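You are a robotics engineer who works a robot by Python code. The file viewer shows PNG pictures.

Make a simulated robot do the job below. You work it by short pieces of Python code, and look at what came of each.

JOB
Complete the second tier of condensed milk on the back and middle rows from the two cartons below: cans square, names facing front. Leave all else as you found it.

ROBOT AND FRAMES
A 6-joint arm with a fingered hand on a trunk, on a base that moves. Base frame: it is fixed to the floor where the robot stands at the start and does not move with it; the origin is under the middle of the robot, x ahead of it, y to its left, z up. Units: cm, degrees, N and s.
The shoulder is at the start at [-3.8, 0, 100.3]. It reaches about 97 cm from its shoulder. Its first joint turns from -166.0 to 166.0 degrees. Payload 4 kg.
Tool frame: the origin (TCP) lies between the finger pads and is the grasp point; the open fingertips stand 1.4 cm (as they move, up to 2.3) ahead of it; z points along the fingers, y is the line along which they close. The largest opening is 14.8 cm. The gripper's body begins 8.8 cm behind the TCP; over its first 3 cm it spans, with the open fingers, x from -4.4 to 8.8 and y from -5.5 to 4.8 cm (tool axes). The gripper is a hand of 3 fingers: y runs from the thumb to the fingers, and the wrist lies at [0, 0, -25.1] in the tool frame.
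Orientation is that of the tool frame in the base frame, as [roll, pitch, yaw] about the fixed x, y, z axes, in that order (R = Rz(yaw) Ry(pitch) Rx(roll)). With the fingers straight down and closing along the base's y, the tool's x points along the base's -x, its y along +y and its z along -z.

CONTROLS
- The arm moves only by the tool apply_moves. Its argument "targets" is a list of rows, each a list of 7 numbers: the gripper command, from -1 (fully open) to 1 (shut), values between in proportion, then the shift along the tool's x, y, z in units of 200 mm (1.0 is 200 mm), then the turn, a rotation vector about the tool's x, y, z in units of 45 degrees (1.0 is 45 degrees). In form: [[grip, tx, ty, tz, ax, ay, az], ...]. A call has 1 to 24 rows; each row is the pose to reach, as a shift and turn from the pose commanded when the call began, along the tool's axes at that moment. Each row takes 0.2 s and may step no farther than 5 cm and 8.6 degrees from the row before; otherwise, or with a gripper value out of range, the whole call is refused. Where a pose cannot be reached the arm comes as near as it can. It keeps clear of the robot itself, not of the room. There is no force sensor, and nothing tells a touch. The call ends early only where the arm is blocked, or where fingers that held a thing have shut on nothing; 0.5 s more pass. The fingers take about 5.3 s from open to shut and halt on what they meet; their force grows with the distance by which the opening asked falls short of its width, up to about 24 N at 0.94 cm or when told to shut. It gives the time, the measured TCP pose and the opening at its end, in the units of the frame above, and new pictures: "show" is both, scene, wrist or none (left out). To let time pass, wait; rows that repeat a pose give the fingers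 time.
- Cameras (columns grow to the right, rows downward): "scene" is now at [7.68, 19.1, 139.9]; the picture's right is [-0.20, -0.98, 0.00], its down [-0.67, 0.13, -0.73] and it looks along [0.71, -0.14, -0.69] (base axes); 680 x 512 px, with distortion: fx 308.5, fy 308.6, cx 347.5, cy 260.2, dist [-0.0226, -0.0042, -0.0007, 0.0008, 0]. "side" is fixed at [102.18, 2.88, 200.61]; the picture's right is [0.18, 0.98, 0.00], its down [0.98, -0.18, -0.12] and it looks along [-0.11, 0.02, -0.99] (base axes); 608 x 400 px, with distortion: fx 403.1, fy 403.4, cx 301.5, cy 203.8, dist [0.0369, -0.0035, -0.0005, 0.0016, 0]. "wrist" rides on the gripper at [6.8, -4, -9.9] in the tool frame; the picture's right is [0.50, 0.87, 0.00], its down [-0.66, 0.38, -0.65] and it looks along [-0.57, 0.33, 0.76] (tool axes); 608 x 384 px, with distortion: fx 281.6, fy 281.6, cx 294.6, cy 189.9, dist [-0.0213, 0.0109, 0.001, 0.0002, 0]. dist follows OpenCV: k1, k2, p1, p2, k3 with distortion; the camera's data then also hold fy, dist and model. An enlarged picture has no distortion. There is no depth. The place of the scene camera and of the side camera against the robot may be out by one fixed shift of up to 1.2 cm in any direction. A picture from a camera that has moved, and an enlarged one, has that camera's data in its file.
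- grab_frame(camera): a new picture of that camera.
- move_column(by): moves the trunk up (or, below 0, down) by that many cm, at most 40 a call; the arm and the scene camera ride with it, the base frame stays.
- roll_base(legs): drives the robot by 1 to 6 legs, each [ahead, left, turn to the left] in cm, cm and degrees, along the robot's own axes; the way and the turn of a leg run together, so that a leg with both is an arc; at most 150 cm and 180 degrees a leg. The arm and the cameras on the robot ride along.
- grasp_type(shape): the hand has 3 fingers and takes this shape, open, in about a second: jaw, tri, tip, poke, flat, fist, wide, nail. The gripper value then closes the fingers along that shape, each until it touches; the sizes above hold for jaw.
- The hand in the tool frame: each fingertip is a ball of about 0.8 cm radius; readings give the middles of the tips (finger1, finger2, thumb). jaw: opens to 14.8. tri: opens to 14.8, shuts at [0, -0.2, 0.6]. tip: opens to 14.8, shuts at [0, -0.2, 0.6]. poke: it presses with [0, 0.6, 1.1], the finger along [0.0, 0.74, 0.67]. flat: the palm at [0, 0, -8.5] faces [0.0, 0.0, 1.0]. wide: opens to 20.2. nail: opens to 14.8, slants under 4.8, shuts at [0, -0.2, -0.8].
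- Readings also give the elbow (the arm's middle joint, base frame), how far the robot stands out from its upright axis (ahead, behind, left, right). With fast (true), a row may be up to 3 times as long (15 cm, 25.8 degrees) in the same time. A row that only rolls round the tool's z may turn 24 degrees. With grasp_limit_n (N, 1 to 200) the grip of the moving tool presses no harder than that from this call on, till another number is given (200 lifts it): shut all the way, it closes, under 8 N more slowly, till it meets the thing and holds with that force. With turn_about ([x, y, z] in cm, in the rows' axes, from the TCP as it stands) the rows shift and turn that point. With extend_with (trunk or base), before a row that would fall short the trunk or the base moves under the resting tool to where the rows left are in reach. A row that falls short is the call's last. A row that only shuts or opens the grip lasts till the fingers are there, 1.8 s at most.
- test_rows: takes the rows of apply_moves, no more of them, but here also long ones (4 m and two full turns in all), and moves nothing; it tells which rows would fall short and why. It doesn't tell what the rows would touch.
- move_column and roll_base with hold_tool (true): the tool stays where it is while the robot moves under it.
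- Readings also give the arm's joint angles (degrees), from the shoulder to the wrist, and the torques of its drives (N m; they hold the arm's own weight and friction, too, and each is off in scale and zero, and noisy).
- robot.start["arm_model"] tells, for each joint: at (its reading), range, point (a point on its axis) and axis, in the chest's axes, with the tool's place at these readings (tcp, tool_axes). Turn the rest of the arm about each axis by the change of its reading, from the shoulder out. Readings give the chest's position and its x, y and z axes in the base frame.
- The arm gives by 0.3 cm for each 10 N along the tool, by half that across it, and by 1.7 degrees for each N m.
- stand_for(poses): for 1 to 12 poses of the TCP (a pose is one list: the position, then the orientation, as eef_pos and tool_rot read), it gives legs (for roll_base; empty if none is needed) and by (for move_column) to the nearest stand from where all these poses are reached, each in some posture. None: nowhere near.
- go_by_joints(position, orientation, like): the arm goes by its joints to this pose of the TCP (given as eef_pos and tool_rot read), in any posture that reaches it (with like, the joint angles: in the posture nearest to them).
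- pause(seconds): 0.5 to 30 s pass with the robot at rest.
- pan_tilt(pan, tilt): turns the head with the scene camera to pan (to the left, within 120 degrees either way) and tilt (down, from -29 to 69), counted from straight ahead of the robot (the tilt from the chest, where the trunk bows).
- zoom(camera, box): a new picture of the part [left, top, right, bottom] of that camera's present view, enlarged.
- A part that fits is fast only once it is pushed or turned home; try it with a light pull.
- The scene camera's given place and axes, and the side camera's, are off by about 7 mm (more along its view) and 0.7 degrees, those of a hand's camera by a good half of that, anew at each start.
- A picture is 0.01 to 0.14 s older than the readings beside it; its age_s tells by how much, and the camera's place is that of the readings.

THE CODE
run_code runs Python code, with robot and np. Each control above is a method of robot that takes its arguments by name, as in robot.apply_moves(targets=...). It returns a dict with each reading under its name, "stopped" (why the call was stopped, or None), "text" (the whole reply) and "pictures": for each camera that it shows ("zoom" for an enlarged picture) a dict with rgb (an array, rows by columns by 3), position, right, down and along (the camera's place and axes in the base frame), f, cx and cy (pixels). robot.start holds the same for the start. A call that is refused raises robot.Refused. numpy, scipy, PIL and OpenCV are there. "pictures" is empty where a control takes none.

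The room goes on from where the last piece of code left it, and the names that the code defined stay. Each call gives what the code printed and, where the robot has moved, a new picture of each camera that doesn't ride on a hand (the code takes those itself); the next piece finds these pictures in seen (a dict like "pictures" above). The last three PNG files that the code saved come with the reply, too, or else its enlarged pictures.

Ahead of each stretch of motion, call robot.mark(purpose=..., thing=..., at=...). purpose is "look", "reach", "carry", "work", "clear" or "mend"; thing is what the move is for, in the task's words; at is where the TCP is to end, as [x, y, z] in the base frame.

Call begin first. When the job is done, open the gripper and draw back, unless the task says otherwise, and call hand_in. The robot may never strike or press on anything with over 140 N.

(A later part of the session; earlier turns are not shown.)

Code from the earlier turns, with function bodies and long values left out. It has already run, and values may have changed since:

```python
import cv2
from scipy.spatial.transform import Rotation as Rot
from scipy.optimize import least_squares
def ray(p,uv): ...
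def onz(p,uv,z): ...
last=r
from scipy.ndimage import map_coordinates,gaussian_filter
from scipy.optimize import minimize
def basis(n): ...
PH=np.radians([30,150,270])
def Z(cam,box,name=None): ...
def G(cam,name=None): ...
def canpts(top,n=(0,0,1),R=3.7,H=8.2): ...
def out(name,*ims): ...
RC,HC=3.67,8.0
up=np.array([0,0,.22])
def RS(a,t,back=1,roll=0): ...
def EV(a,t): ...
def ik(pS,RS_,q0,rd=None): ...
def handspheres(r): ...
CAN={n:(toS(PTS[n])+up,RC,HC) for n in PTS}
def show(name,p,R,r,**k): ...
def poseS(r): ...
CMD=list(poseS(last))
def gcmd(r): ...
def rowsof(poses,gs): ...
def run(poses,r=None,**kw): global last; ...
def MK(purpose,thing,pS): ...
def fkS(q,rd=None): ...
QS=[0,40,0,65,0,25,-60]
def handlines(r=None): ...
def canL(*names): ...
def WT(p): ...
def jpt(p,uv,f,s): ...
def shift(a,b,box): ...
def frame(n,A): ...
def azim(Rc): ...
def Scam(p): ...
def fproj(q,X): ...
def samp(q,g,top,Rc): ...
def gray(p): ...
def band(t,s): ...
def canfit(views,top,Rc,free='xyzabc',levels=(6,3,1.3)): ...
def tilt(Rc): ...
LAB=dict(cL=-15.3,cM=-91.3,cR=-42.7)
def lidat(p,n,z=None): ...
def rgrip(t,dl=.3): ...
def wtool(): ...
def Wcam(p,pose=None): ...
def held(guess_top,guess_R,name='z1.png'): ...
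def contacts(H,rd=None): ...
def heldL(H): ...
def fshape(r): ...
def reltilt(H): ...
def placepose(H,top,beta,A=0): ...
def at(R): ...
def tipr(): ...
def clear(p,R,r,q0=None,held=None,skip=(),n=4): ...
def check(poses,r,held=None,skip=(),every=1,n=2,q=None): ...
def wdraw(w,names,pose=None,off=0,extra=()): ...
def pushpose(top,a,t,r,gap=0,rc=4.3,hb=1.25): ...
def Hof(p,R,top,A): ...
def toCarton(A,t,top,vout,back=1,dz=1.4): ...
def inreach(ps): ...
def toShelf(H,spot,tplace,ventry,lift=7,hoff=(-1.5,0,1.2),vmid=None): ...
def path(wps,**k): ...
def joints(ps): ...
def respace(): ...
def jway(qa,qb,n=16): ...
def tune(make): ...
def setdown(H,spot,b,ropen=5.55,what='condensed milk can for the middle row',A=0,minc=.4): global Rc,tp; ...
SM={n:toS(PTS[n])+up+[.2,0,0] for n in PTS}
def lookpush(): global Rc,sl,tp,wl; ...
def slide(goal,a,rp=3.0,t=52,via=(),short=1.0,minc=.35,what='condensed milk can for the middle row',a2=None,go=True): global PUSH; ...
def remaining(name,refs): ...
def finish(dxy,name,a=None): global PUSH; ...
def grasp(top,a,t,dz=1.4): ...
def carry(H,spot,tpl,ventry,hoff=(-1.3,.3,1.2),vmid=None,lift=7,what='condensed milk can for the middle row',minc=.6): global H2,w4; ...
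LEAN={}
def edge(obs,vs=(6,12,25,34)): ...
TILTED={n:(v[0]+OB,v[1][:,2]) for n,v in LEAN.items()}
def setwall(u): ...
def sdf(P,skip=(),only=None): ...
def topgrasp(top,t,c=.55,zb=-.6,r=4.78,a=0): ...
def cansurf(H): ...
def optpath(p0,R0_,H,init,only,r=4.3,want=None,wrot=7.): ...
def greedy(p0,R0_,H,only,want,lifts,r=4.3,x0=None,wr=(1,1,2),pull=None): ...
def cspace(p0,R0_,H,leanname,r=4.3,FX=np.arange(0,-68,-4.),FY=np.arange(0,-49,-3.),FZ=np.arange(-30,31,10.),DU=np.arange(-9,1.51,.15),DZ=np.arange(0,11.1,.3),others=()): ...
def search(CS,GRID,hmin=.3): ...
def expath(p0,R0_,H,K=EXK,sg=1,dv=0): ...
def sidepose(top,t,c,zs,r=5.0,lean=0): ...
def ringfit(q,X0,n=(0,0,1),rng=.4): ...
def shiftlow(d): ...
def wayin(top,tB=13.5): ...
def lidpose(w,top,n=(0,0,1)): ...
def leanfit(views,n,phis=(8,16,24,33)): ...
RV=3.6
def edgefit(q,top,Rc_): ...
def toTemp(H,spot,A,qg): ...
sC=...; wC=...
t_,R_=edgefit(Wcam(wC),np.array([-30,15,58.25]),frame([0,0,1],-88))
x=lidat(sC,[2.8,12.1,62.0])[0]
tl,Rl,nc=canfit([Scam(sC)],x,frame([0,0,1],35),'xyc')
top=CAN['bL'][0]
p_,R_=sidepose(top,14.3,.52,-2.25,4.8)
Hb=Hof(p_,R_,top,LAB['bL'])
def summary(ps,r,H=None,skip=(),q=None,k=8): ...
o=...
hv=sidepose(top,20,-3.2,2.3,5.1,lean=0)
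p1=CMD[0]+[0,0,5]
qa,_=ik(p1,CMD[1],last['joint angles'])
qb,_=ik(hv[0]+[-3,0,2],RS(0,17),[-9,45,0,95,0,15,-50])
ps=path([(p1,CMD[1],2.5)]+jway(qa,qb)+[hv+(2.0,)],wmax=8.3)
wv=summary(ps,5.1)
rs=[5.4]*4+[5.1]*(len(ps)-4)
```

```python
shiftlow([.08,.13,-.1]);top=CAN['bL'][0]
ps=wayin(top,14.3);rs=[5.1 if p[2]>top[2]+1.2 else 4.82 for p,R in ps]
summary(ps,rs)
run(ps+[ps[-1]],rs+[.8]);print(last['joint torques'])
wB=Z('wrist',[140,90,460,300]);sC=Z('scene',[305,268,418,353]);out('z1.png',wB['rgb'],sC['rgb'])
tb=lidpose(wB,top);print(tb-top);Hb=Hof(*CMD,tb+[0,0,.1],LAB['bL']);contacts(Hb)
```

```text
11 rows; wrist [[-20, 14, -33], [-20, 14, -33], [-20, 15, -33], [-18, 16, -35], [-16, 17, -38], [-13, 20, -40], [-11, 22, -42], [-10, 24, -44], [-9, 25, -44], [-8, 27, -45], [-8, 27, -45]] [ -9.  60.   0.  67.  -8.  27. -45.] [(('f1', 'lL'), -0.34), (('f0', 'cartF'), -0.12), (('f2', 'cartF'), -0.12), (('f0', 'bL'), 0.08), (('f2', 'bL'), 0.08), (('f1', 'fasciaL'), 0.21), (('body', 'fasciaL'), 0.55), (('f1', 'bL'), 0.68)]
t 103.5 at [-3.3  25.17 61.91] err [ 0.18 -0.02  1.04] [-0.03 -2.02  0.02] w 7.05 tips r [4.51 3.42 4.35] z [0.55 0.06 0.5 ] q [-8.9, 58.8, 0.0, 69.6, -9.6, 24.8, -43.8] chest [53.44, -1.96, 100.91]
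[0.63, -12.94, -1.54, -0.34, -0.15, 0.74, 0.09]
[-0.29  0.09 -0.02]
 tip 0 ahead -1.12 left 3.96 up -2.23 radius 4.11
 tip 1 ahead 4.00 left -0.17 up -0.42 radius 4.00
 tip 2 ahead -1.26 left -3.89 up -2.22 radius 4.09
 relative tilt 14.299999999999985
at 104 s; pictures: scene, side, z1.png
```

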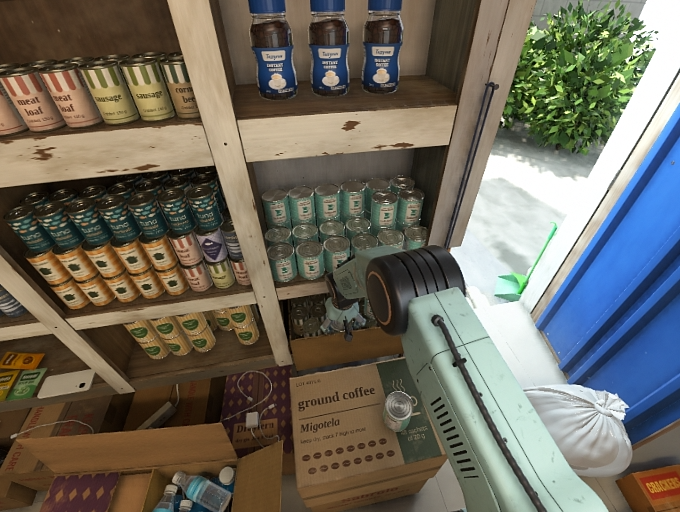

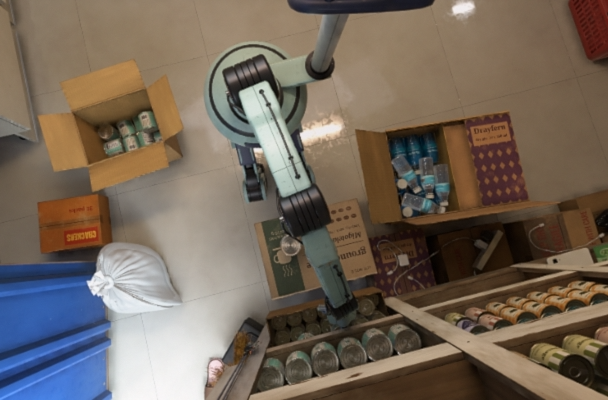

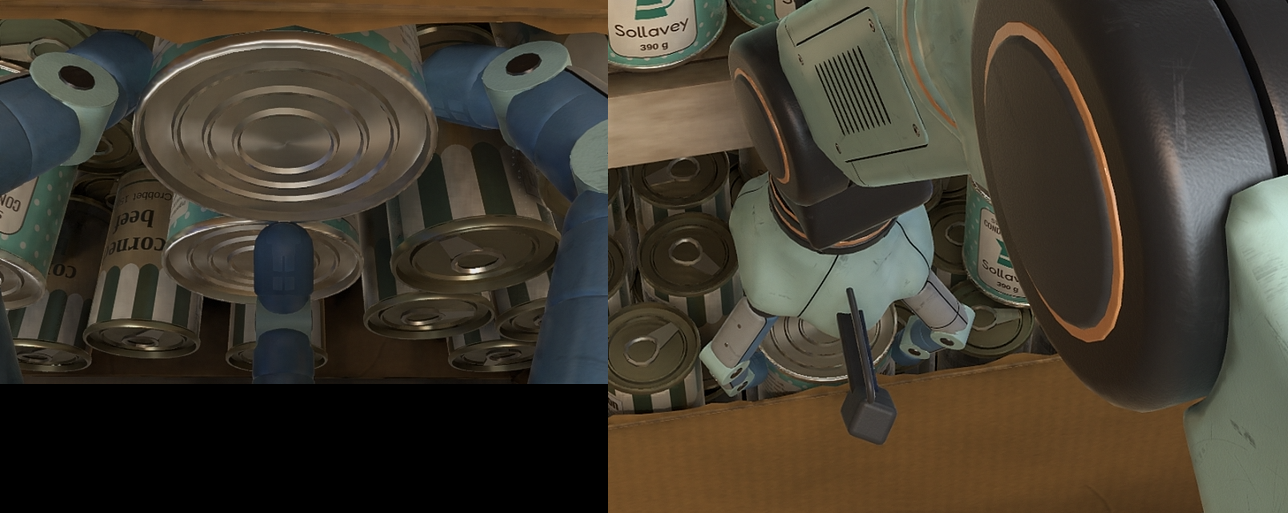

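```python
MP=poseS(last);q=Wcam(wB,MP)
def lid2(q,uv,z=61.8):
    X,s=ringfit(q,onz(q,uv,z),rng=.3);return X+up,q['position']+(X-q['position'])*1.010/s+up,s
print('front',lid2(q,(285,143)));print('rear',lid2(q,(262,257)))
sd=Z('side',[290,290,370,350]);wh=G('wrist')
out('z1.png',cv2.resize(wdraw(wh,['bL','lR','cbL0','cbL1','cbL2','cbM','cbB2'],pose=MP,extra=canpts([3.5,24.5,62],R=RV)[:1]),None,fx=2,fy=2,interpolation=cv2.INTER_CUBIC));out('z2.png',sd['rgb'])
print(last['text'])
```

```text
front (array([-3.81, 25.21, 62.02]), array([-3.53, 25.2 , 61.8 ]), np.float64(0.9821901062123987))
rear (array([ 3.28, 24.42, 62.02]), array([ 3.35, 24.41, 61.99]), np.float64(1.005750957662633))
time_s: 103.5
eef_pos: [123.7, 12.33, 61.91]
tool_rot: [171.7, 14.1, 153.2]
grip_width: 7.05
shape: jaw
fingertips: [[3.75, 2.51, 0.55], [-3.0, 1.64, 0.06], [-0.06, -4.35, 0.5]]
joint angles: [-8.9, 58.8, 0.0, 69.6, -9.6, 24.8, -43.8]
joint torques: [0.63, -12.94, -1.54, -0.34, -0.15, 0.74, 0.09]
elbow: [92.22, 5.66, 109.56]
joints allow a turn about the tool's z of: [210.0, -120.0]
trunk travel left (down, up): [-15.3, 16.4]
robot x, y, heading: [60.64, -1.79, 3.8]
stands out: [70.2, 31.7, 34.9, 26.0]
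chest position: [53.44, -1.96, 100.91]
chest axes: [[0.9791, 0.0638, -0.1931], [-0.065, 0.9979, 0.0002], [0.1927, 0.0124, 0.9812]]
head pan, tilt: [-11.3, 43.4]
at 104 s; pictures: z1.png, z2.png
```

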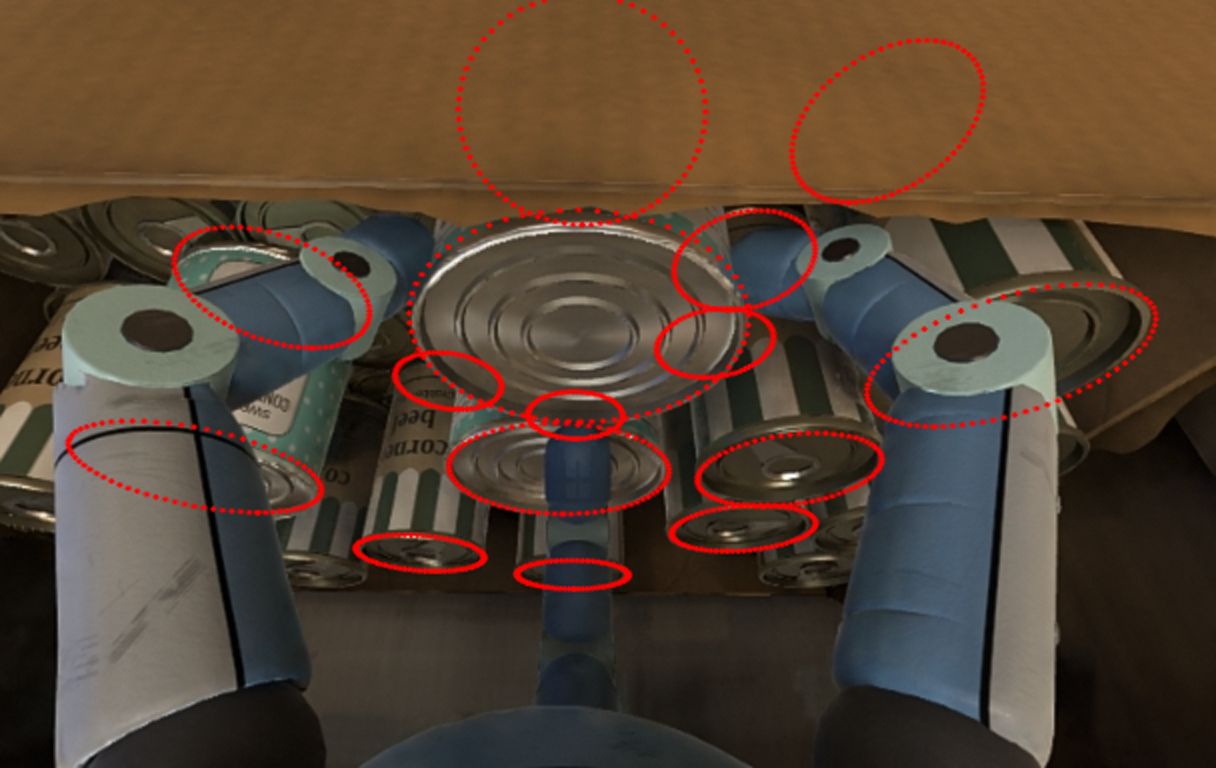

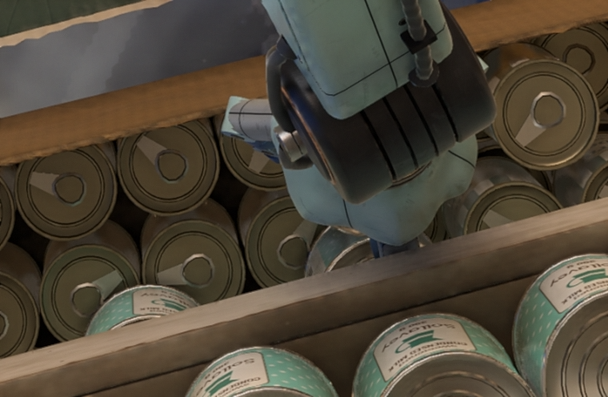

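```python
TILTED.pop('lL');CAN['lL']=(np.array([3.35,24.45,62.05]),RV,HC);CAN['bL']=(np.array([-3.8,25.2,62.05]),RV,HC);CAN['lR']=(np.array([3.5,12.1,62.05]),RV,HC);top=CAN['bL'][0]
for t_,c,zs in ((19,.5,-1.1),(20,1.0,-1.3),(21,1.4,-1.4),(23,1.4,-1.6),(23,1.8,-1.6),(25,1.8,-1.85),(25,2.1,-1.85)):
    show('%s'%((t_,c,zs),),*sidepose(top,t_,c,zs,5.1),5.1,n=7)
```

```text
(19, 0.5, -1.1) [-3.48 25.2  62.3 ] [ -9.  57.   0.  74. -13.  20. -41.] 0.0 [(0.27, 'f0', 'cartF'), (0.27, 'f2', 'cartF'), (0.41, 'f0', 'bL'), (0.41, 'f2', 'bL'), (0.56, 'f1', 'lL'), (0.92, 'f1', 'fasciaL'), (0.99, 'body', 'fasciaL')]
(20, 1.0, -1.3) [-2.99 25.2  62.14] [ -9.  58.   0.  73. -14.  19. -40.] 0.0 [(0.23, 'f0', 'bL'), (0.23, 'f2', 'bL'), (0.49, 'f1', 'lL'), (0.51, 'f0', 'cartF'), (0.51, 'f2', 'cartF'), (0.76, 'body', 'fasciaL'), (0.95, 'f1', 'fasciaL')]
(21, 1.4, -1.4) [-2.6  25.2  62.08] [ -9.  58.   0.  73. -15.  18. -38.] 0.0 [(0.12, 'f0', 'bL'), (0.12, 'f2', 'bL'), (0.51, 'f1', 'lL'), (0.6, 'body', 'fasciaL'), (0.79, 'f0', 'cartF'), (0.79, 'f2', 'cartF'), (0.94, 'f0', 'cbL0')]
(23, 1.4, -1.6) [-2.61 25.2  61.95] [ -9.  57.   0.  75. -20.  14. -34.] 0.0 [(0.11, 'f0', 'bL'), (0.11, 'f2', 'bL'), (0.56, 'f1', 'lL'), (0.65, 'f0', 'cartF'), (0.65, 'f2', 'cartF'), (0.96, 'f0', 'cbL0'), (0.99, 'body', 'fasciaL')]
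(23, 1.8, -1.6) [-2.21 25.2  61.95] [ -9.  58.   0.  74. -19.  15. -35.] 0.0 [(0.05, 'f0', 'bL'), (0.05, 'f2', 'bL'), (0.56, 'f1', 'lL'), (0.65, 'body', 'fasciaL'), (0.79, 'f0', 'cbL0'), (0.98, 'f0', 'cartF'), (0.98, 'f2', 'cartF')]
(25, 1.8, -1.85) [-2.23 25.2  61.78] [ -9.  58.   0.  76. -26.  12. -27.] 0.0 [(0.04, 'f0', 'bL'), (0.04, 'f2', 'bL'), (0.56, 'f1', 'lL'), (0.8, 'f0', 'cartF'), (0.8, 'f0', 'cbL0'), (0.8, 'f2', 'cartF'), (1.07, 'body', 'fasciaL')]
(25, 2.1, -1.85) [-1.93 25.2  61.78] [ -9.  58.   0.  75. -25.  12. -29.] 0.0 [(0.02, 'f0', 'bL'), (0.02, 'f2', 'bL'), (0.56, 'f1', 'lL'), (0.7, 'f0', 'cbL0'), (0.82, 'body', 'fasciaL'), (1.05, 'f0', 'cartF'), (1.05, 'f2', 'cartF')]
at 104 s; pictures: none, as the robot has not moved
```

```python
e0=sidepose(top,19,.55,-1.1,5.1);e1=sidepose(top,23,1.8,-1.6,5.1);e2=(e1[0]+[.25,-6.6,0],RS(0,24))
ps=path([(CMD[0]+[.1,0,1.1],RS(0,16),.7),e0+(.3,),e1+(.5,),(e1[0]+[0,-1,0],e1[1],.5),e2+(.8,)],wmax=4);summary(ps[2:],5.15,skip=('bL',))
MK('mend','condensed milk can in the corned beef carton',e2[0])
run(ps,5.15);print(last['joint torques'])
wB=Z('wrist',[140,90,460,300]);wh=G('wrist');sC=Z('scene',[305,268,418,353]);out('z1.png',wB['rgb'],sC['rgb'])
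```

```text
14 rows; wrist [[-11, 22, -42], [-16, 17, -37], [-18, 15, -36], [-17, 14, -38], [-14, 13, -42], [-11, 12, -46], [-8, 12, -50]] [ -3.  57.   0.  76.  -7.  12. -51.] [(('f0', 'cartF'), 0.29), (('f2', 'cartF'), 0.29), (('f1', 'lL'), 0.32), (('body', 'fasciaL'), 0.59), (('f0', 'cbL0'), 0.89), (('f1', 'fasciaL'), 0.92), (('f1', 'lR'), 2.46), (('f1', 'cbL1'), 2.77)]
t 107.2 at [-1.94 18.63 61.95] err [ 0.02  0.03 -0.  ] [0.27 0.33 0.01] w 8.74 tips r [5.21 5.23 5.17] z [0.62 0.49 0.62] q [-2.9, 56.9, 0.0, 76.1, -5.6, 12.2, -52.4] chest [53.59, -2.15, 100.92]
[2.28, -27.02, -1.41, -4.36, -0.25, 0.06, -0.06]
at 107 s; pictures: scene, side, z1.png
```

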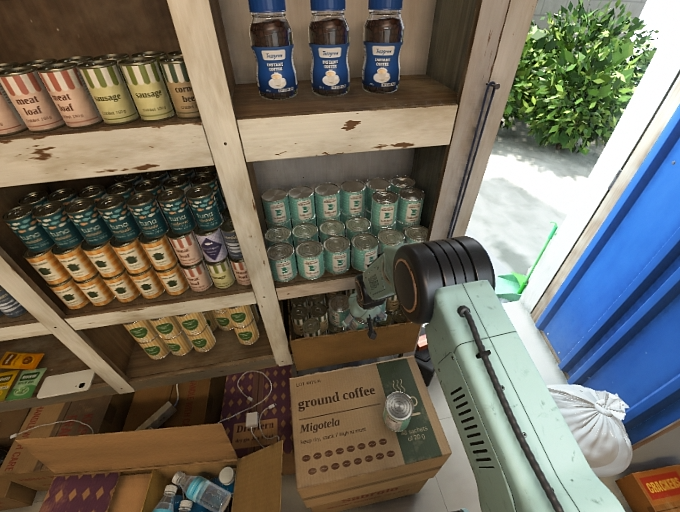

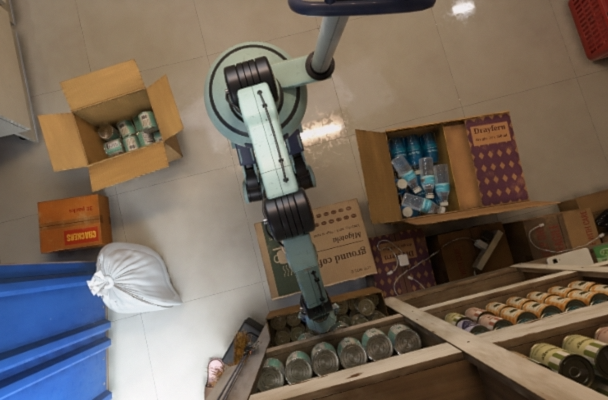

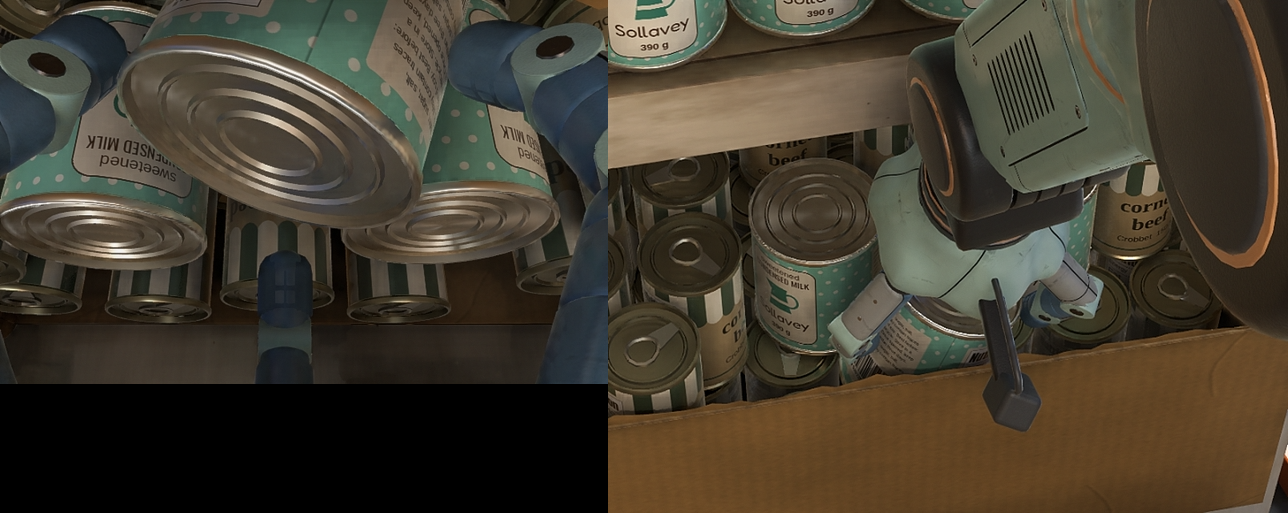

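```python
best=None
for g,n in (([-3.2,18.3,63.0],[.08,-.35,.93]),([-3.6,18.4,62.8],[0,-.3,.95]),([-2.8,18.2,62.8],[.15,-.4,.9])):
    t_,R_=edgefit(Wcam(wh),np.array(g),frame(n,-169));print(t_,tilt(R_))
    best=best or (t_,R_)
b=canpts(best[0],best[1][:,2],RV,HC)[1];print('lowest',b[b[:,2].argmin()])
out('z1.png',cv2.resize(wdraw(wh,[],extra=canpts(best[0],best[1][:,2],RV,HC)),None,fx=2,fy=2,interpolation=cv2.INTER_CUBIC))
x=lidat(sC,[3.0,24.4,62.0])[0];print('lL',x)
for A0 in (40,48,56): 
    o=canfit([Scam(sC)],x,frame([0,0,1],A0),'xyc',levels=(3,1.3));print(o[0],azim(o[1]),o[2])
```

```text
[-2.72 18.17 62.16] [  5.46 -21.57]
[-4.35 18.71 63.25] [ 11.19 -24.06]
[-2.77 18.17 62.19] [  5.85 -21.25]
lowest [-2.69 17.96 53.39]
lL [ 3.24 24.24 62.  ]
[ 3.26 24.21 62.  ] 46.03317832768597 [0.87]
[ 3.26 24.21 62.  ] 46.052744539538395 [0.87]
[ 3.26 24.21 62.  ] 46.045047247421685 [0.87]
at 107 s; pictures: z1.png
```

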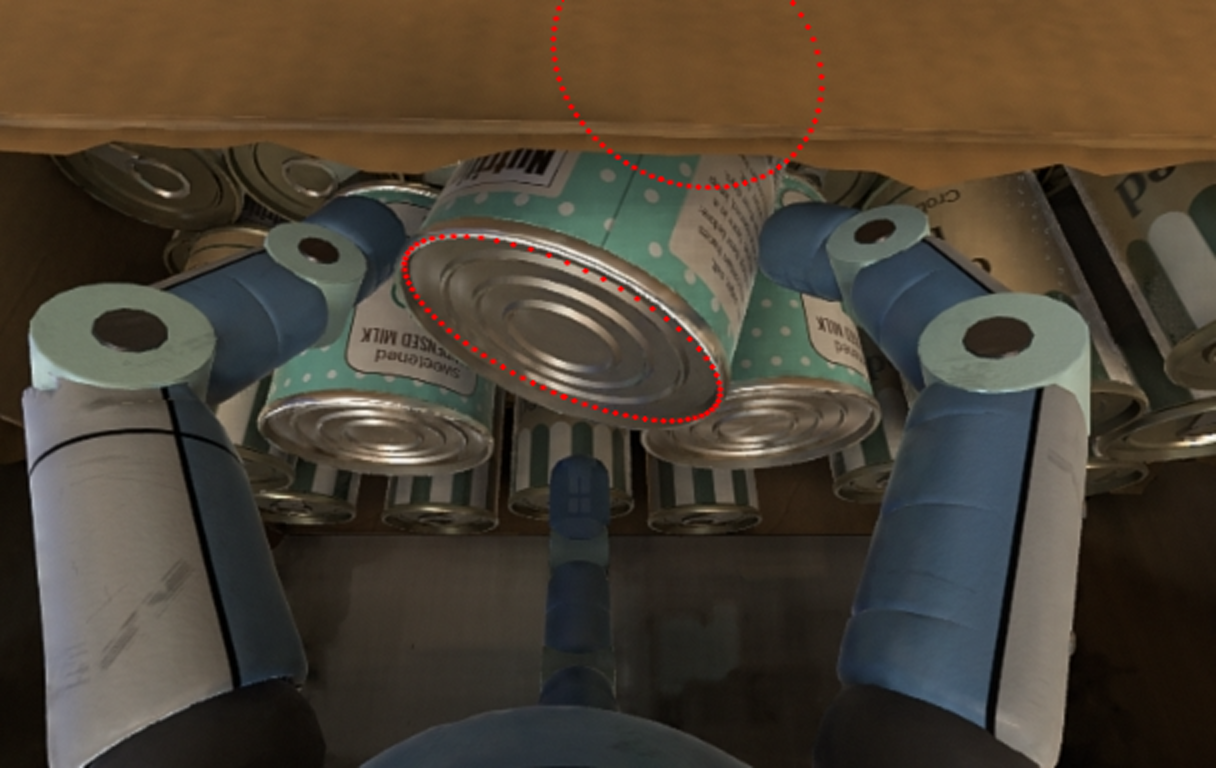

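```python
def lid5(q,top,n):
    g=q['rgb'].astype(float).mean(2);ppc=q['f']/((top-q['position'])@q['along']);s=max(0.6,0.025*ppc);E0=np.sqrt(np.abs(gaussian_filter(g,s)-gaussian_filter(g,2*s)))
    th=np.linspace(0,2*np.pi,160,endpoint=False);x=np.r_[top,np.array(n[:2])*4]
    for sm in (.09,.04):
        E=gaussian_filter(E0,sm*ppc)
        def sc(x):
            a,b,n_=basis([x[3]/4,x[4]/4,np.sqrt(1-(x[3:]@x[3:])/16)]);c=np.cos(th)[:,None]*a+np.sin(th)[:,None]*b
            return -sum(wt*map_coordinates(E,fproj(q,x[:3]-.22*n_+1.01*rr*c)[::-1],order=1,mode='nearest').mean() for rr,wt in zip([1.29,1.97,2.64,0.9,1.63,2.3],[1,1,1,-1,-1,-1]))
        x=min((minimize(sc,x+d,method='Nelder-Mead',options=dict(initial_simplex=x+d+np.vstack([np.zeros(5),np.eye(5)*.12]))) for d in [np.zeros(5)]+list(np.random.default_rng(0).normal(0,sm*2,(10,5)))),key=lambda m:m.fun).x
    return x[:3],np.array([x[3]/4,x[4]/4,np.sqrt(1-(x[3:]@x[3:])/16)])
q=Wcam(wB);g=onz(q,(270,142),62.55)+up
t_,n_=lid5(q,g,[0,-.36]);b=canpts(t_,n_,RV,HC)[1];print(t_,np.degrees(np.arcsin(n_[:2])),'lowest',b[b[:,2].argmin()],'front',b[:,0].min())
out('z1.png',wdraw(wB,[],extra=canpts(t_,n_,RV,HC)[:1]))
CAN.pop('bL');TILTED['bL']=(t_,n_);CAN['lL']=(np.array([3.4,24.3,62.05]),RV,HC);LAB['lL']=46;SM['lL']=np.array([3.26,24.21,62])
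def depths(p,R,r):
    return [round(float((p+R@[r*np.cos(f),r*np.sin(f),.55]-t_)@n_),2) for f in PH],[(p+R@[r*np.cos(f),r*np.sin(f),.55]).round(2).tolist() for f in PH[:1]]
print('now',depths(*CMD,5.2));show('now',*CMD,5.2,n=6)
ref=np.array([-3.8,18.6,62.05])
for tt,c,zs,ln in ((20,1.4,-2.4,-5),(20,1.5,-2.6,-3),(22,1.7,-2.8,-3),(19,1.3,-2.4,0)):
    P=sidepose(ref,tt,c,zs,5.1,ln);print(depths(*P,5.15));show('%s'%((tt,c,zs,ln),),*P,5.15,n=7)
```

```text
[-4.67 17.93 63.18] [  6.45 -20.42] lowest [-4.48 17.56 54.42] front -9.138339727844427
now ([-4.34, 0.99, -1.19], [[-4.12, 23.1, 60.39]])
now [-1.96 18.6  61.95] [ -3.  57.   0.  77.  -8.  11. -50.] 0.0 [(-0.48, 'f0', 'bL'), (0.06, 'f2', 'bL'), (0.59, 'body', 'fasciaL'), (1.02, 'f1', 'fasciaL'), (1.12, 'f0', 'cartF'), (1.12, 'f2', 'cartF')]
([-4.77, -0.24, -2.39], [[-4.82, 23.16, 60.04]])
(20, 1.4, -2.4, -5) [-2.59 18.6  61.04] [ -1.  58.   0.  74.  15.  17. -72.] 0.0 [(-0.67, 'f0', 'bL'), (0.16, 'f2', 'cartF'), (0.33, 'f2', 'bL'), (0.55, 'f0', 'cartF'), (0.77, 'body', 'fasciaL'), (1.47, 'f1', 'lL'), (2.05, 'f1', 'fasciaL')]
([-5.08, -0.42, -2.41], [[-4.72, 23.13, 59.68]])
(20, 1.5, -2.6, -3) [-2.49 18.6  60.84] [ -2.  59.   0.  73.   7.  17. -64.] 0.0 [(-0.81, 'f0', 'bL'), (0.25, 'f2', 'cartF'), (0.41, 'f2', 'bL'), (0.51, 'f0', 'cartF'), (0.72, 'body', 'fasciaL'), (1.41, 'f1', 'lL'), (2.08, 'f1', 'lR')]
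([-5.24, -0.36, -2.57], [[-4.49, 23.13, 59.48]])
(22, 1.7, -2.8, -3) [-2.31 18.6  60.72] [ -2.  58.   0.  75.   8.  14. -66.] 0.0 [(-0.83, 'f0', 'bL'), (0.21, 'f2', 'cartF'), (0.47, 'f0', 'cartF'), (0.48, 'f2', 'bL'), (0.98, 'body', 'fasciaL'), (1.4, 'f1', 'lL'), (2.06, 'f1', 'lR')]
([-5.11, -0.4, -2.0], [[-4.93, 23.06, 59.64]])
(19, 1.3, -2.4, 0) [-2.68 18.6  61.  ] [ -3.  59.   0.  73.  -4.  19. -54.] 0.0 [(-0.91, 'f0', 'bL'), (0.32, 'f2', 'bL'), (0.34, 'f0', 'cartF'), (0.34, 'f2', 'cartF'), (0.67, 'body', 'fasciaL'), (1.37, 'f1', 'lL'), (2.08, 'f1', 'fasciaL')]
at 107 s; pictures: z1.png
```

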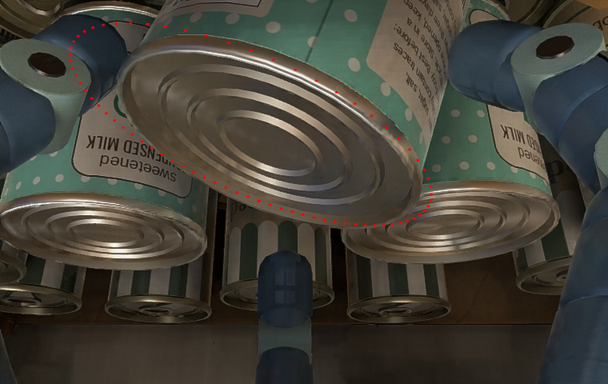

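```python
far=np.array([(117,82),(128,120),(160,160),(200,188),(250,211),(300,225),(345,228),(390,220),(416,202),(423,178)],float)
near=np.array([(140,48),(170,37),(210,36),(260,46),(310,65),(360,96),(400,136)],float)
def rres(x):
    n=np.array([x[3],x[4],np.sqrt(1-x[3]**2-x[4]**2)]);o=[]
    for P,dd in((far,.05),(near,.27)):
        for uv in P:
            o_,v=ray(q,uv);c=x[:3]-dd*n;X=o_+v*((c-o_)@n)/(v@n);o.append(np.linalg.norm(X-c)-RV)
    o_,v=ray(q,(271,142));c=x[:3]-.22*n;o+=list(o_+v*((c-o_)@n)/(v@n)-c);return np.array(o)
m=least_squares(rres,[-3.3,18.2,62.7,0,-.36]);t_=m.x[:3];n_=np.r_[m.x[3:],np.sqrt(1-m.x[3:]@m.x[3:])];b=canpts(t_,n_,RV,HC)[1]
print(t_,np.degrees(np.arcsin(n_[:2])),'lowest',b[b[:,2].argmin()],'front',b[:,0].min(),m.fun)
out('z1.png',wdraw(wB,[],extra=canpts(t_,n_,RV,HC)[:1]));TILTED['bL']=(t_,n_)
print('now',depths(*CMD,5.2));show('now',*CMD,5.2,n=6)
for tt,c,zs,ln in ((20,1.4,-2.4,-5),(20,1.6,-2.9,-3),(22,1.9,-3.2,-3),(20,1.6,-2.9,0)):
    P=sidepose(ref,tt,c,zs,5.1,ln);print(depths(*P,5.15));show('%s'%((tt,c,zs,ln),),*P,5.15,n=7)
```

```text
[-2.85 18.12 62.43] [ -1.52 -17.81] lowest [-2.92 17.15 53.71] front -6.2384428425903415 [ 0.04 -0.04  0.05  0.06  0.04  0.04 -0.03  0.    0.08  0.12  0.03  0.01 -0.03 -0.08 -0.11 -0.15 -0.14 -0.45  0.13  0.03]
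now ([-3.43, 0.78, -0.67], [[-4.12, 23.1, 60.39]])
now [-1.96 18.6  61.95] [ -3.  57.   0.  77.  -8.  11. -50.] 0.0 [(-0.14, 'f0', 'bL'), (0.16, 'f2', 'bL'), (0.59, 'body', 'fasciaL'), (1.02, 'f1', 'fasciaL'), (1.12, 'f0', 'cartF'), (1.12, 'f2', 'cartF')]
([-3.77, -0.39, -1.79], [[-4.82, 23.16, 60.04]])
(20, 1.4, -2.4, -5) [-2.59 18.6  61.04] [ -1.  58.   0.  74.  15.  17. -72.] 0.0 [(0.09, 'f0', 'bL'), (0.16, 'f2', 'cartF'), (0.55, 'f0', 'cartF'), (0.58, 'f2', 'bL'), (0.77, 'body', 'fasciaL'), (0.83, 'f1', 'bL'), (1.47, 'f1', 'lL')]
([-4.39, -0.89, -2.11], [[-4.62, 23.13, 59.38]])
(20, 1.6, -2.9, -3) [-2.39 18.6  60.54] [ -2.  59.   0.  73.   7.  17. -64.] 0.0 [(-0.2, 'f0', 'bL'), (0.19, 'f2', 'cartF'), (0.44, 'f0', 'cartF'), (0.65, 'f2', 'bL'), (0.75, 'body', 'fasciaL'), (1.01, 'f1', 'bL'), (1.39, 'f1', 'lL')]
([-4.68, -0.94, -2.4], [[-4.29, 23.13, 59.08]])
(22, 1.9, -3.2, -3) [-2.11 18.6  60.32] [ -2.  59.   0.  74.   8.  14. -66.] 0.0 [(-0.42, 'f0', 'bL'), (0.23, 'f2', 'cartF'), (0.47, 'f0', 'cartF'), (0.63, 'f2', 'bL'), (0.98, 'body', 'fasciaL'), (1.21, 'f1', 'bL'), (1.38, 'f1', 'lL')]
([-4.59, -0.9, -1.86], [[-4.62, 23.06, 59.14]])
(20, 1.6, -2.9, 0) [-2.39 18.6  60.54] [ -3.  59.   0.  73.  -5.  17. -53.] 0.0 [(-0.32, 'f0', 'bL'), (0.34, 'f0', 'cartF'), (0.34, 'f2', 'cartF'), (0.66, 'f2', 'bL'), (0.75, 'body', 'fasciaL'), (1.01, 'f1', 'bL'), (1.33, 'f1', 'lL')]
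at 107 s; pictures: z1.png
```

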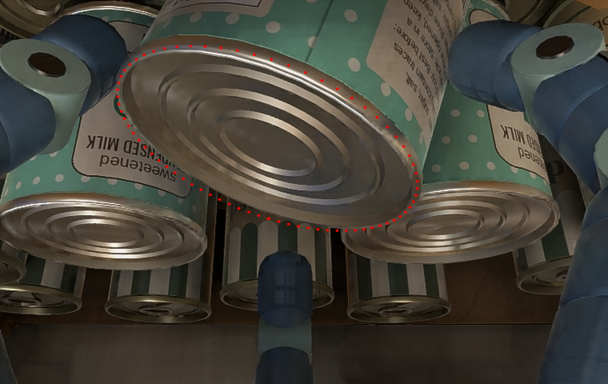

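```python
P=sidepose(ref+[0,.3,0],20,1.55,-2.9,5.1,-4)
ps=path([P+(.45,)],wmax=3);summary(ps,5.15)
MK('reach','condensed milk can in the corned beef carton',P[0])
run(ps,5.15);print(last['joint torques'])
if abs(poseS(last)[0][2]-CMD[0][2])<.35:
    run([ps[-1]],.8);print(last['joint torques'])
wB=Z('wrist',[140,90,460,300]);wh=G('wrist');sC=Z('scene',[305,268,418,353]);out('z1.png',wB['rgb'],sC['rgb'])
```

```text
5 rows; wrist [[-5, 12, -53], [0, 13, -58], [5, 15, -63], [9, 16, -66], [10, 17, -67]] [ -2.  59.   0.  73.  10.  17. -67.] [(('f0', 'bL'), -0.15), (('f2', 'cartF'), 0.1), (('f2', 'bL'), 0.15), (('f0', 'cartF'), 0.43), (('body', 'fasciaL'), 0.67), (('f1', 'bL'), 0.97), (('f1', 'lL'), 1.12), (('f1', 'fasciaL'), 1.2)]
t 108.6 at [-2.52 18.75 60.54] err [-0.09 -0.15  0.  ] [ 0.18  0.36 -0.26] w 8.76 tips r [5.11 5.23 5.17] z [0.56 0.49 0.62] q [-1.6, 59.1, 0.0, 72.6, 10.3, 17.6, -67.2] chest [53.6, -2.15, 100.92]
[2.3, -28.52, -1.41, -5.34, -0.21, -0.3, 0.01]
t 110.5 at [-2.37 18.86 60.39] err [ 0.06 -0.04 -0.15] [-0.2   0.49 -0.26] w 6.72 tips r [5.66 3.49 3.49] z [0.61 0.44 0.49] q [-1.7, 59.3, 0.0, 72.4, 9.7, 17.6, -66.7] chest [53.63, -2.16, 100.93]
[1.14, -31.5, -1.68, -5.8, -0.03, -0.38, 0.0]
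at 111 s; pictures: scene, side, z1.png
```

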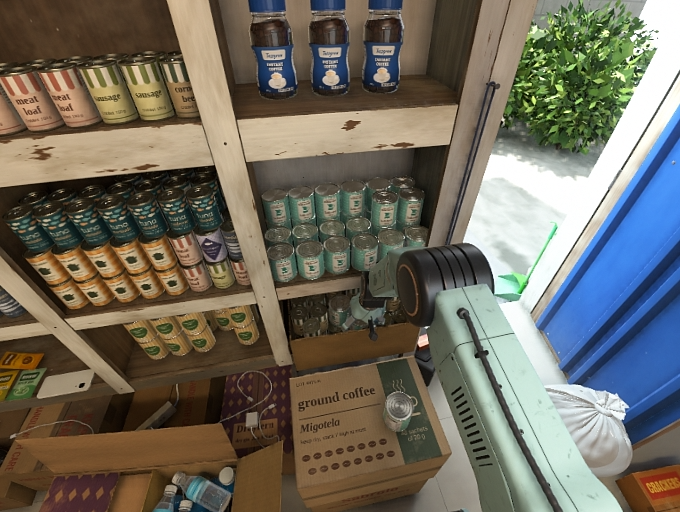

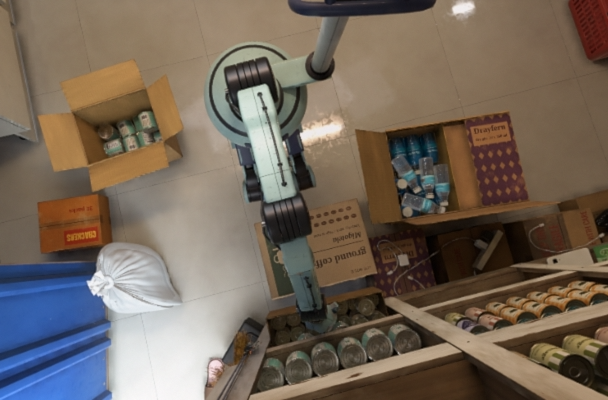

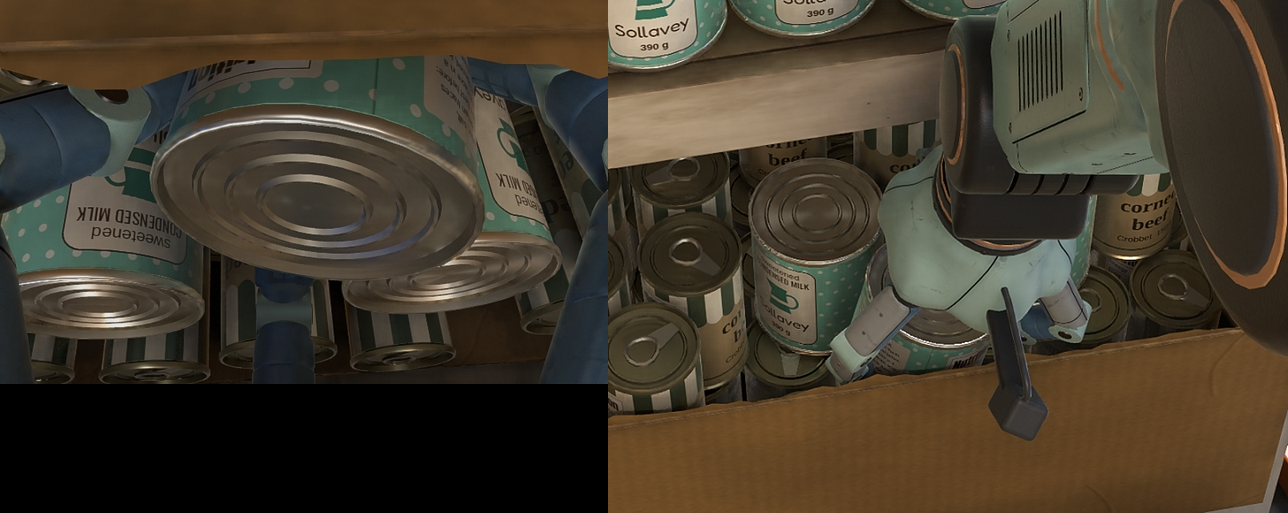

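```python
def rimfit(q,far,near,cen,x0):
    def rres(x):
        n=np.array([x[3],x[4],np.sqrt(1-x[3]**2-x[4]**2)]);o=[]
        for P,dd in((far,.05),(near,.27)):
            for uv in P:
                o_,v=ray(q,uv);c=x[:3]-dd*n;X=o_+v*((c-o_)@n)/(v@n);o.append(np.linalg.norm(X-c)-RV)
        o_,v=ray(q,cen);c=x[:3]-.22*n;o+=list(.4*(o_+v*((c-o_)@n)/(v@n)-c));return np.array(o)
    m=least_squares(rres,x0);print(m.fun);return m.x[:3],np.r_[m.x[3:],np.sqrt(1-m.x[3:]@m.x[3:])]
t_,n_=rimfit(Wcam(wB),[(152,172),(160,205),(190,237),(240,264),(300,276),(360,278),(420,268),(465,243),(484,205)],[(170,135),(210,112),(270,102),(330,106),(390,122),(440,148)],(313,204),[-3,19.5,62.4,0,-.2])
b=canpts(t_,n_,RV,HC)[1];print(t_,np.degrees(np.arcsin(n_[:2])),'lowest',b[b[:,2].argmin()])
o_,v=ray(Wcam(wB),(376,85));ss=np.linspace(5,14,2000);X=o_+ss[:,None]*v-t_;rad_=np.linalg.norm(X-np.outer(X@n_,n_),axis=1);Xs=X[np.argmax(rad_<3.52)];Xs-=n_*(Xs@n_);Aseam=np.degrees(np.arctan2(Xs[1],-Xs[0]));print('seam',Aseam)
Hb=((t_-CMD[0])@CMD[1],CMD[1].T@frame(n_,Aseam-180));contacts(Hb);TILTED.pop('bL',None)
rr_=tipr()
key=np.array([[0,0,0,0,0,0],[.2,-1.4,1.2,-9,-4,0],[.4,-1.9,2.8,-12,-18,0],[0,-1.9,5,-12,-32,0],[-1.8,-1.9,8.3,-12,-32,0],[-4.5,-1.9,10.6,-12,-22,0],[-9.5,-1.9,10.8,-12,-8,0]],float);key[:,3:]=np.radians(key[:,3:])*7
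init=np.stack([np.interp(np.linspace(0,6,15)[1:],np.arange(7),key[:,i]) for i in range(6)],1)
want=dict(cartF=(lambda k:np.minimum(.1+.25*k,.7),.75),lL=(.4,lambda k:np.minimum(.2*k,.5)),lR=(.4,.5),cartfill=(.5,lambda k:.3*np.minimum(k,2)),fasciaL=(.8,.8))
ex,X,cost=optpath(*CMD,Hb,init,('cartF','fasciaL','lR','lL','cbM','cartfill'),r=rr_,want=want);print(X,cost)
ps=path([w+(.8 if i<8 else 1.8,) for i,w in enumerate(ex)],wmax=5.5,smooth=1)
for p,R in ps: q_,e,res=clear(p,R,rr_,last['joint angles'] if p is ps[0][0] else q_,Hb,(),3);print(p,at(R).round(),q_[4:].round(),e,res)
```

```text
[-0.01 -0.07 -0.04  0.12 -0.02 -0.05 -0.01  0.01  0.1   0.03  0.05  0.02 -0.03 -0.07 -0.07 -0.12  0.01 -0.  ]
[-3.05 19.37 62.57] [ -2.69 -10.93] lowest [-3.58 17.48 54.02]
seam 15.681392290524974
 tip 0 ahead -3.18 left 2.95 up -3.91 radius 4.34
 tip 1 ahead 4.02 left 0.64 up -1.31 radius 4.07
 tip 2 ahead 0.52 left -4.07 up -2.54 radius 4.10
 relative tilt 18.593759895960748
[[  0.05  -0.71   0.56  -4.05  -0.99  -0.51]
 [  0.21  -1.26   1.14  -7.01  -3.18  -1.34]
 [  0.34  -1.64   1.73  -8.63  -7.15  -2.41]
 [  0.33  -1.9    2.36  -9.11 -12.68  -3.7 ]
 [  0.18  -2.03   3.14  -9.07 -19.24  -4.56]
 [ -0.14  -2.01   4.27  -9.83 -26.32  -3.68]
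 [ -0.44  -1.97   5.36 -10.89 -30.36  -2.03]
 [ -0.89  -1.93   6.53 -11.67 -31.91  -0.67]
 [ -1.59  -1.91   7.74 -12.04 -31.26   0.02]
 [ -2.57  -1.9    8.87 -12.11 -28.76   0.18]
 [ -3.87  -1.9    9.77 -12.06 -24.78   0.11]
 [ -5.5   -1.9   10.36 -12.02 -19.74   0.04]
 [ -7.41  -1.9   10.67 -12.   -14.03   0.  ]
 [ -9.5   -1.9   10.8  -12.    -8.     0.  ]] 0.2844638726537286
[-2.44 18.67 60.8 ] [-6. 21.] [  4.  16. -62.] 0.0 [(-0.11, 'can', 'lL'), (0.33, 'can', 'cartfill'), (0.35, 'f0', 'cartF')]
[-2.42 18.22 61.34] [ 2. 22.] [ -9.  15. -49.] 0.0 [(0.2, 'can', 'lL'), (0.47, 'f0', 'cartF'), (0.88, 'body', 'fasciaL')]
[-2.37 17.8  61.98] [ 9. 24.] [-28.  12. -29.] 0.0 [(0.41, 'can', 'lL'), (0.61, 'f0', 'cartF'), (0.96, 'body', 'fasciaL')]
[-2.46 17.48 62.64] [11. 29.] [-70.   8.  13.] 0.0 [(0.48, 'can', 'lL'), (0.69, 'f0', 'cartF'), (0.93, 'f1', 'fasciaL')]
[-2.7  17.29 63.25] [11. 34.] [-124.   11.   68.] 0.0 [(0.51, 'can', 'lL'), (0.68, 'f0', 'cartF'), (0.7, 'can', 'lR')]
[-3.02 17.2  63.86] [10. 40.] [-147.   18.   92.] 0.0 [(0.49, 'can', 'lL'), (0.52, 'can', 'lR'), (0.69, 'f0', 'cartF')]
[-3.36 17.21 64.55] [ 9. 44.] [-155.   25.  100.] 0.0 [(0.48, 'can', 'lR'), (0.51, 'can', 'lL'), (0.54, 'f1', 'fasciaL')]
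[-3.68 17.26 65.25] [ 9. 48.] [-160.   31.  103.] 0.0 [(0.5, 'can', 'lR'), (0.52, 'can', 'lL'), (0.88, 'f0', 'cartF')]
[-3.96 17.31 65.97] [ 8. 51.] [-162.   35.  104.] 0.0 [(0.58, 'can', 'lL'), (0.58, 'can', 'lR'), (1.12, 'can', 'cartF')]
[-4.25 17.35 66.69] [ 8. 52.] [-163.   37.  104.] 0.0 [(0.84, 'can', 'lL'), (0.89, 'can', 'lR'), (1.13, 'can', 'cartF')]
[-4.71 17.4  67.66] [ 8. 52.] [-163.   38.  104.] 0.0 [(1.28, 'f1', 'fasciaL'), (1.58, 'can', 'cartF'), (1.62, 'can', 'lL')]
[-5.65 17.43 69.1 ] [ 8. 50.] [-162.   35.  102.] 0.0 [(1.51, 'can', 'cartF'), (1.54, 'f1', 'fasciaL'), (3.02, 'can', 'fasciaL')]
[-6.91 17.43 70.28] [ 9. 46.] [-158.   30.   98.] 0.0 [(0.98, 'can', 'cartF'), (2.19, 'f1', 'fasciaL'), (3.34, 'can', 'fasciaL')]
[-8.41 17.43 71.03] [10. 41.] [-151.   23.   92.] 0.0 [(2.43, 'can', 'cartF'), (3.41, 'f1', 'fasciaL'), (4.47, 'can', 'fasciaL')]
[-10.    17.43  71.4 ] [12. 36.] [-139.   17.   80.] 0.0 [(3.49, 'can', 'cartF'), (4.83, 'f1', 'fasciaL'), (5.91, 'can', 'fasciaL')]
[-11.47  17.43  71.54] [14. 31.] [-120.   13.   61.] 0.0 [(4.02, 'can', 'cartF'), (6.2, 'f1', 'fasciaL'), (7.33, 'can', 'fasciaL')]
[-12.22  17.42  71.59] [15. 29.] [-106.   11.   47.] 0.0 [(4.15, 'can', 'cartF'), (6.86, 'f1', 'fasciaL'), (7.9, 'f1', 'F4')]
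at 111 s; pictures: none, as the robot has not moved
```

```python
def optpath(p0,R0_,H,init,only,r=4.3,want=None,wrot=7.,wi=(0,0,0,.25,0,.15)):
    S,rad,lab=handspheres(r);Cs=cansurf(H);N=len(init);cen=H[0]-4*H[1][:,2];c0=p0+R0_@cen;want=want or {}
    def poses(x):
        x=np.vstack([x.reshape(-1,6),init[-1]]);Rr=Rot.from_rotvec(x[:,3:]/wrot).as_matrix()@R0_
        return [(c0+x[i,:3]-Rr[i]@cen,Rr[i]) for i in range(N)],x
    def res(x):
        ps,X=poses(x);o=[((X-init)*np.array(wi)).ravel()];X=np.vstack([np.zeros(6),X]);o+=[(np.diff(X,axis=0)*.12).ravel(),(np.diff(X,2,axis=0)*.25).ravel()]
        P=np.vstack([np.vstack([S,Cs])@R.T+p for p,R in ps]);D=sdf(P,only=only);k=np.arange(1,N+1)
        for n,d in D.items():
            d=d.reshape(N,-1);wh,wc=want.get(n,(.6,.5));wh=wh(k) if callable(wh) else wh;wc=wc(k) if callable(wc) else wc
            for dd,w in((d[:,:len(S)]-rad,wh),(d[:,len(S):],wc)):
                v=np.maximum(0,np.reshape(w,(-1,1))-dd);o.append(6*((v**4).sum(1)+1e-12)**.25)
        return np.concatenate(o)
    m=least_squares(res,np.array(init[:-1]).ravel(),max_nfev=40);ps,X=poses(m.x);X[:,3:]=np.degrees(X[:,3:]/wrot);return ps,X,m.cost
def keyinit(key,N=14):
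    key=np.array(key,float);key[:,3:]=np.radians(key[:,3:])*7;return np.stack([np.interp(np.linspace(0,len(key)-1,N+1)[1:],np.arange(len(key)),key[:,i]) for i in range(6)],1)
init=keyinit([[0,0,0,0,0,0],[.2,-1.2,1.2,-11,-4,0],[.4,-1.5,2.8,-19,-18,0],[0,-1.3,5,-23,-29,0],[-1.8,-1.2,8.3,-24,-29,0],[-4.5,-1,10.6,-20,-19,0],[-9.5,0,10.8,-16,-5,0]])
ex,X,cost=optpath(*CMD,Hb,init,('cartF','fasciaL','lR','lL','cbM','cartfill'),r=rr_,want=want);print(cost)
ps=path([w+(.75 if i<8 else 1.8,) for i,w in enumerate(ex)],wmax=5,smooth=1)
summary(ps[:2],4.3,Hb);wv=summary(ps[2:],4.3,Hb)
if wv>.25 and inreach(ps):
    MK('carry','condensed milk can, to be turned on the coffee carton',[-22,30,57])
    run(ps,.8);print(last['joint torques'])
    wC=G('wrist');sC=Z('scene',[300,270,430,380],'z2.png')
    t_,R_=edgefit(Wcam(wC),CMD[0]+CMD[1]@Hb[0],CMD[1]@Hb[1]);Hb2=((t_-CMD[0])@CMD[1],CMD[1].T@R_);contacts(Hb2)
    out('z1.png',cv2.resize(wdraw(wC,[],extra=canpts(t_,R_[:,2],RV,HC)),None,fx=1.5,fy=1.5))
```

```text
0.365620115738245
2 rows; wrist [[3, 16, -60], [-13, 15, -45]] [ -4.  58.   0.  75. -13.  15. -45.] [(('can', 'lL'), -0.11), (('can', 'cartfill'), 0.33), (('f2', 'cartF'), 0.51), (('f0', 'cartF'), 0.71), (('body', 'fasciaL'), 0.76), (('can', 'cartF'), 0.88), (('f1', 'lL'), 1.45), (('f1', 'fasciaL'), 1.72)]
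17 rows; wrist [[-35, 15, -23], [-89, 16, 34], [-123, 25, 72], [-136, 35, 84], [-139, 39, 82], [-138, 38, 78], [-127, 28, 68], [-104, 20, 46], [-79, 17, 21]] [-10.  36.   0. 105. -79.  17.  21.] [(('f1', 'fasciaL'), 0.24), (('can', 'lL'), 0.39), (('can', 'lR'), 0.51), (('can', 'cartF'), 0.71), (('body', 'fasciaL'), 0.84), (('f0', 'cartF'), 1.0), (('f2', 'cartF'), 1.21), (('can', 'cartfill'), 1.49)]
at 111 s; pictures: none, as the robot has not moved
```

```python
def summary(ps,r,H=None,skip=(),q=None,k=8):
    q=last['joint angles'] if q is None else q;mins={};rs=[tipr()]*len(ps) if r is None else np.broadcast_to(r,len(ps));Q=[]
    for (p,R),r_ in zip(ps,rs):
        q,e,res=clear(p,R,r_,q,H,skip,12);Q.append(q)
        for d_,a_,b_ in res: mins[a_,b_]=min(mins.get((a_,b_),9),d_)
        if e>.1: print('ik',q)
    m=sorted(mins.items(),key=lambda k:k[1])[:k];print(len(ps),'rows; wrist',np.array(Q)[::max(1,len(Q)//6),4:].round().astype(int).tolist(),q.round(),m);return m[0][1]
wv=summary(ps[2:],None,Hb)
if wv>.25 and inreach(ps):
    MK('carry','condensed milk can, to be turned on the coffee carton',[-22,30,57])
    run(ps,.8);print(last['joint torques'])
    wC=G('wrist');sC=Z('scene',[300,270,430,380],'z2.png')
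    t_,R_=edgefit(Wcam(wC),CMD[0]+CMD[1]@Hb[0],CMD[1]@Hb[1]);Hb2=((t_-CMD[0])@CMD[1],CMD[1].T@R_);contacts(Hb2)
    out('z1.png',cv2.resize(wdraw(wC,[],extra=canpts(t_,R_[:,2],RV,HC)),None,fx=1.5,fy=1.5))
```

```text
17 rows; wrist [[-35, 15, -23], [-89, 16, 34], [-123, 25, 72], [-136, 35, 84], [-139, 39, 82], [-138, 38, 78], [-127, 28, 68], [-104, 20, 46], [-79, 17, 21]] [-10.  36.   0. 105. -79.  17.  21.] [(('can', 'lL'), 0.39), (('can', 'lR'), 0.51), (('f1', 'fasciaL'), 0.53), (('f0', 'cartF'), 0.6), (('can', 'cartF'), 0.71), (('body', 'fasciaL'), 0.84), (('f2', 'cartF'), 1.47), (('can', 'cartfill'), 1.49)]
t 114.8 at [-12.    19.22  71.69] err [ 0.11 -0.25  0.06] [-0.3   0.1  -0.15] w 6.7 tips r [5.66 3.34 3.49] z [0.59 0.44 0.49] q [-10.0, 36.3, 0.0, 105.4, -78.1, 17.2, 20.5] chest [53.67, -2.09, 101.04]
[-0.64, -28.89, -1.4, -5.34, -0.3, 0.3, 0.14]
 tip 0 ahead -2.93 left 2.97 up -3.74 radius 4.17
 tip 1 ahead 4.22 left 0.68 up -1.41 radius 4.27
 tip 2 ahead 0.81 left -4.03 up -2.50 radius 4.11
 relative tilt 16.943576975733517
at 115 s; pictures: scene, side, z2.png, z1.png
```

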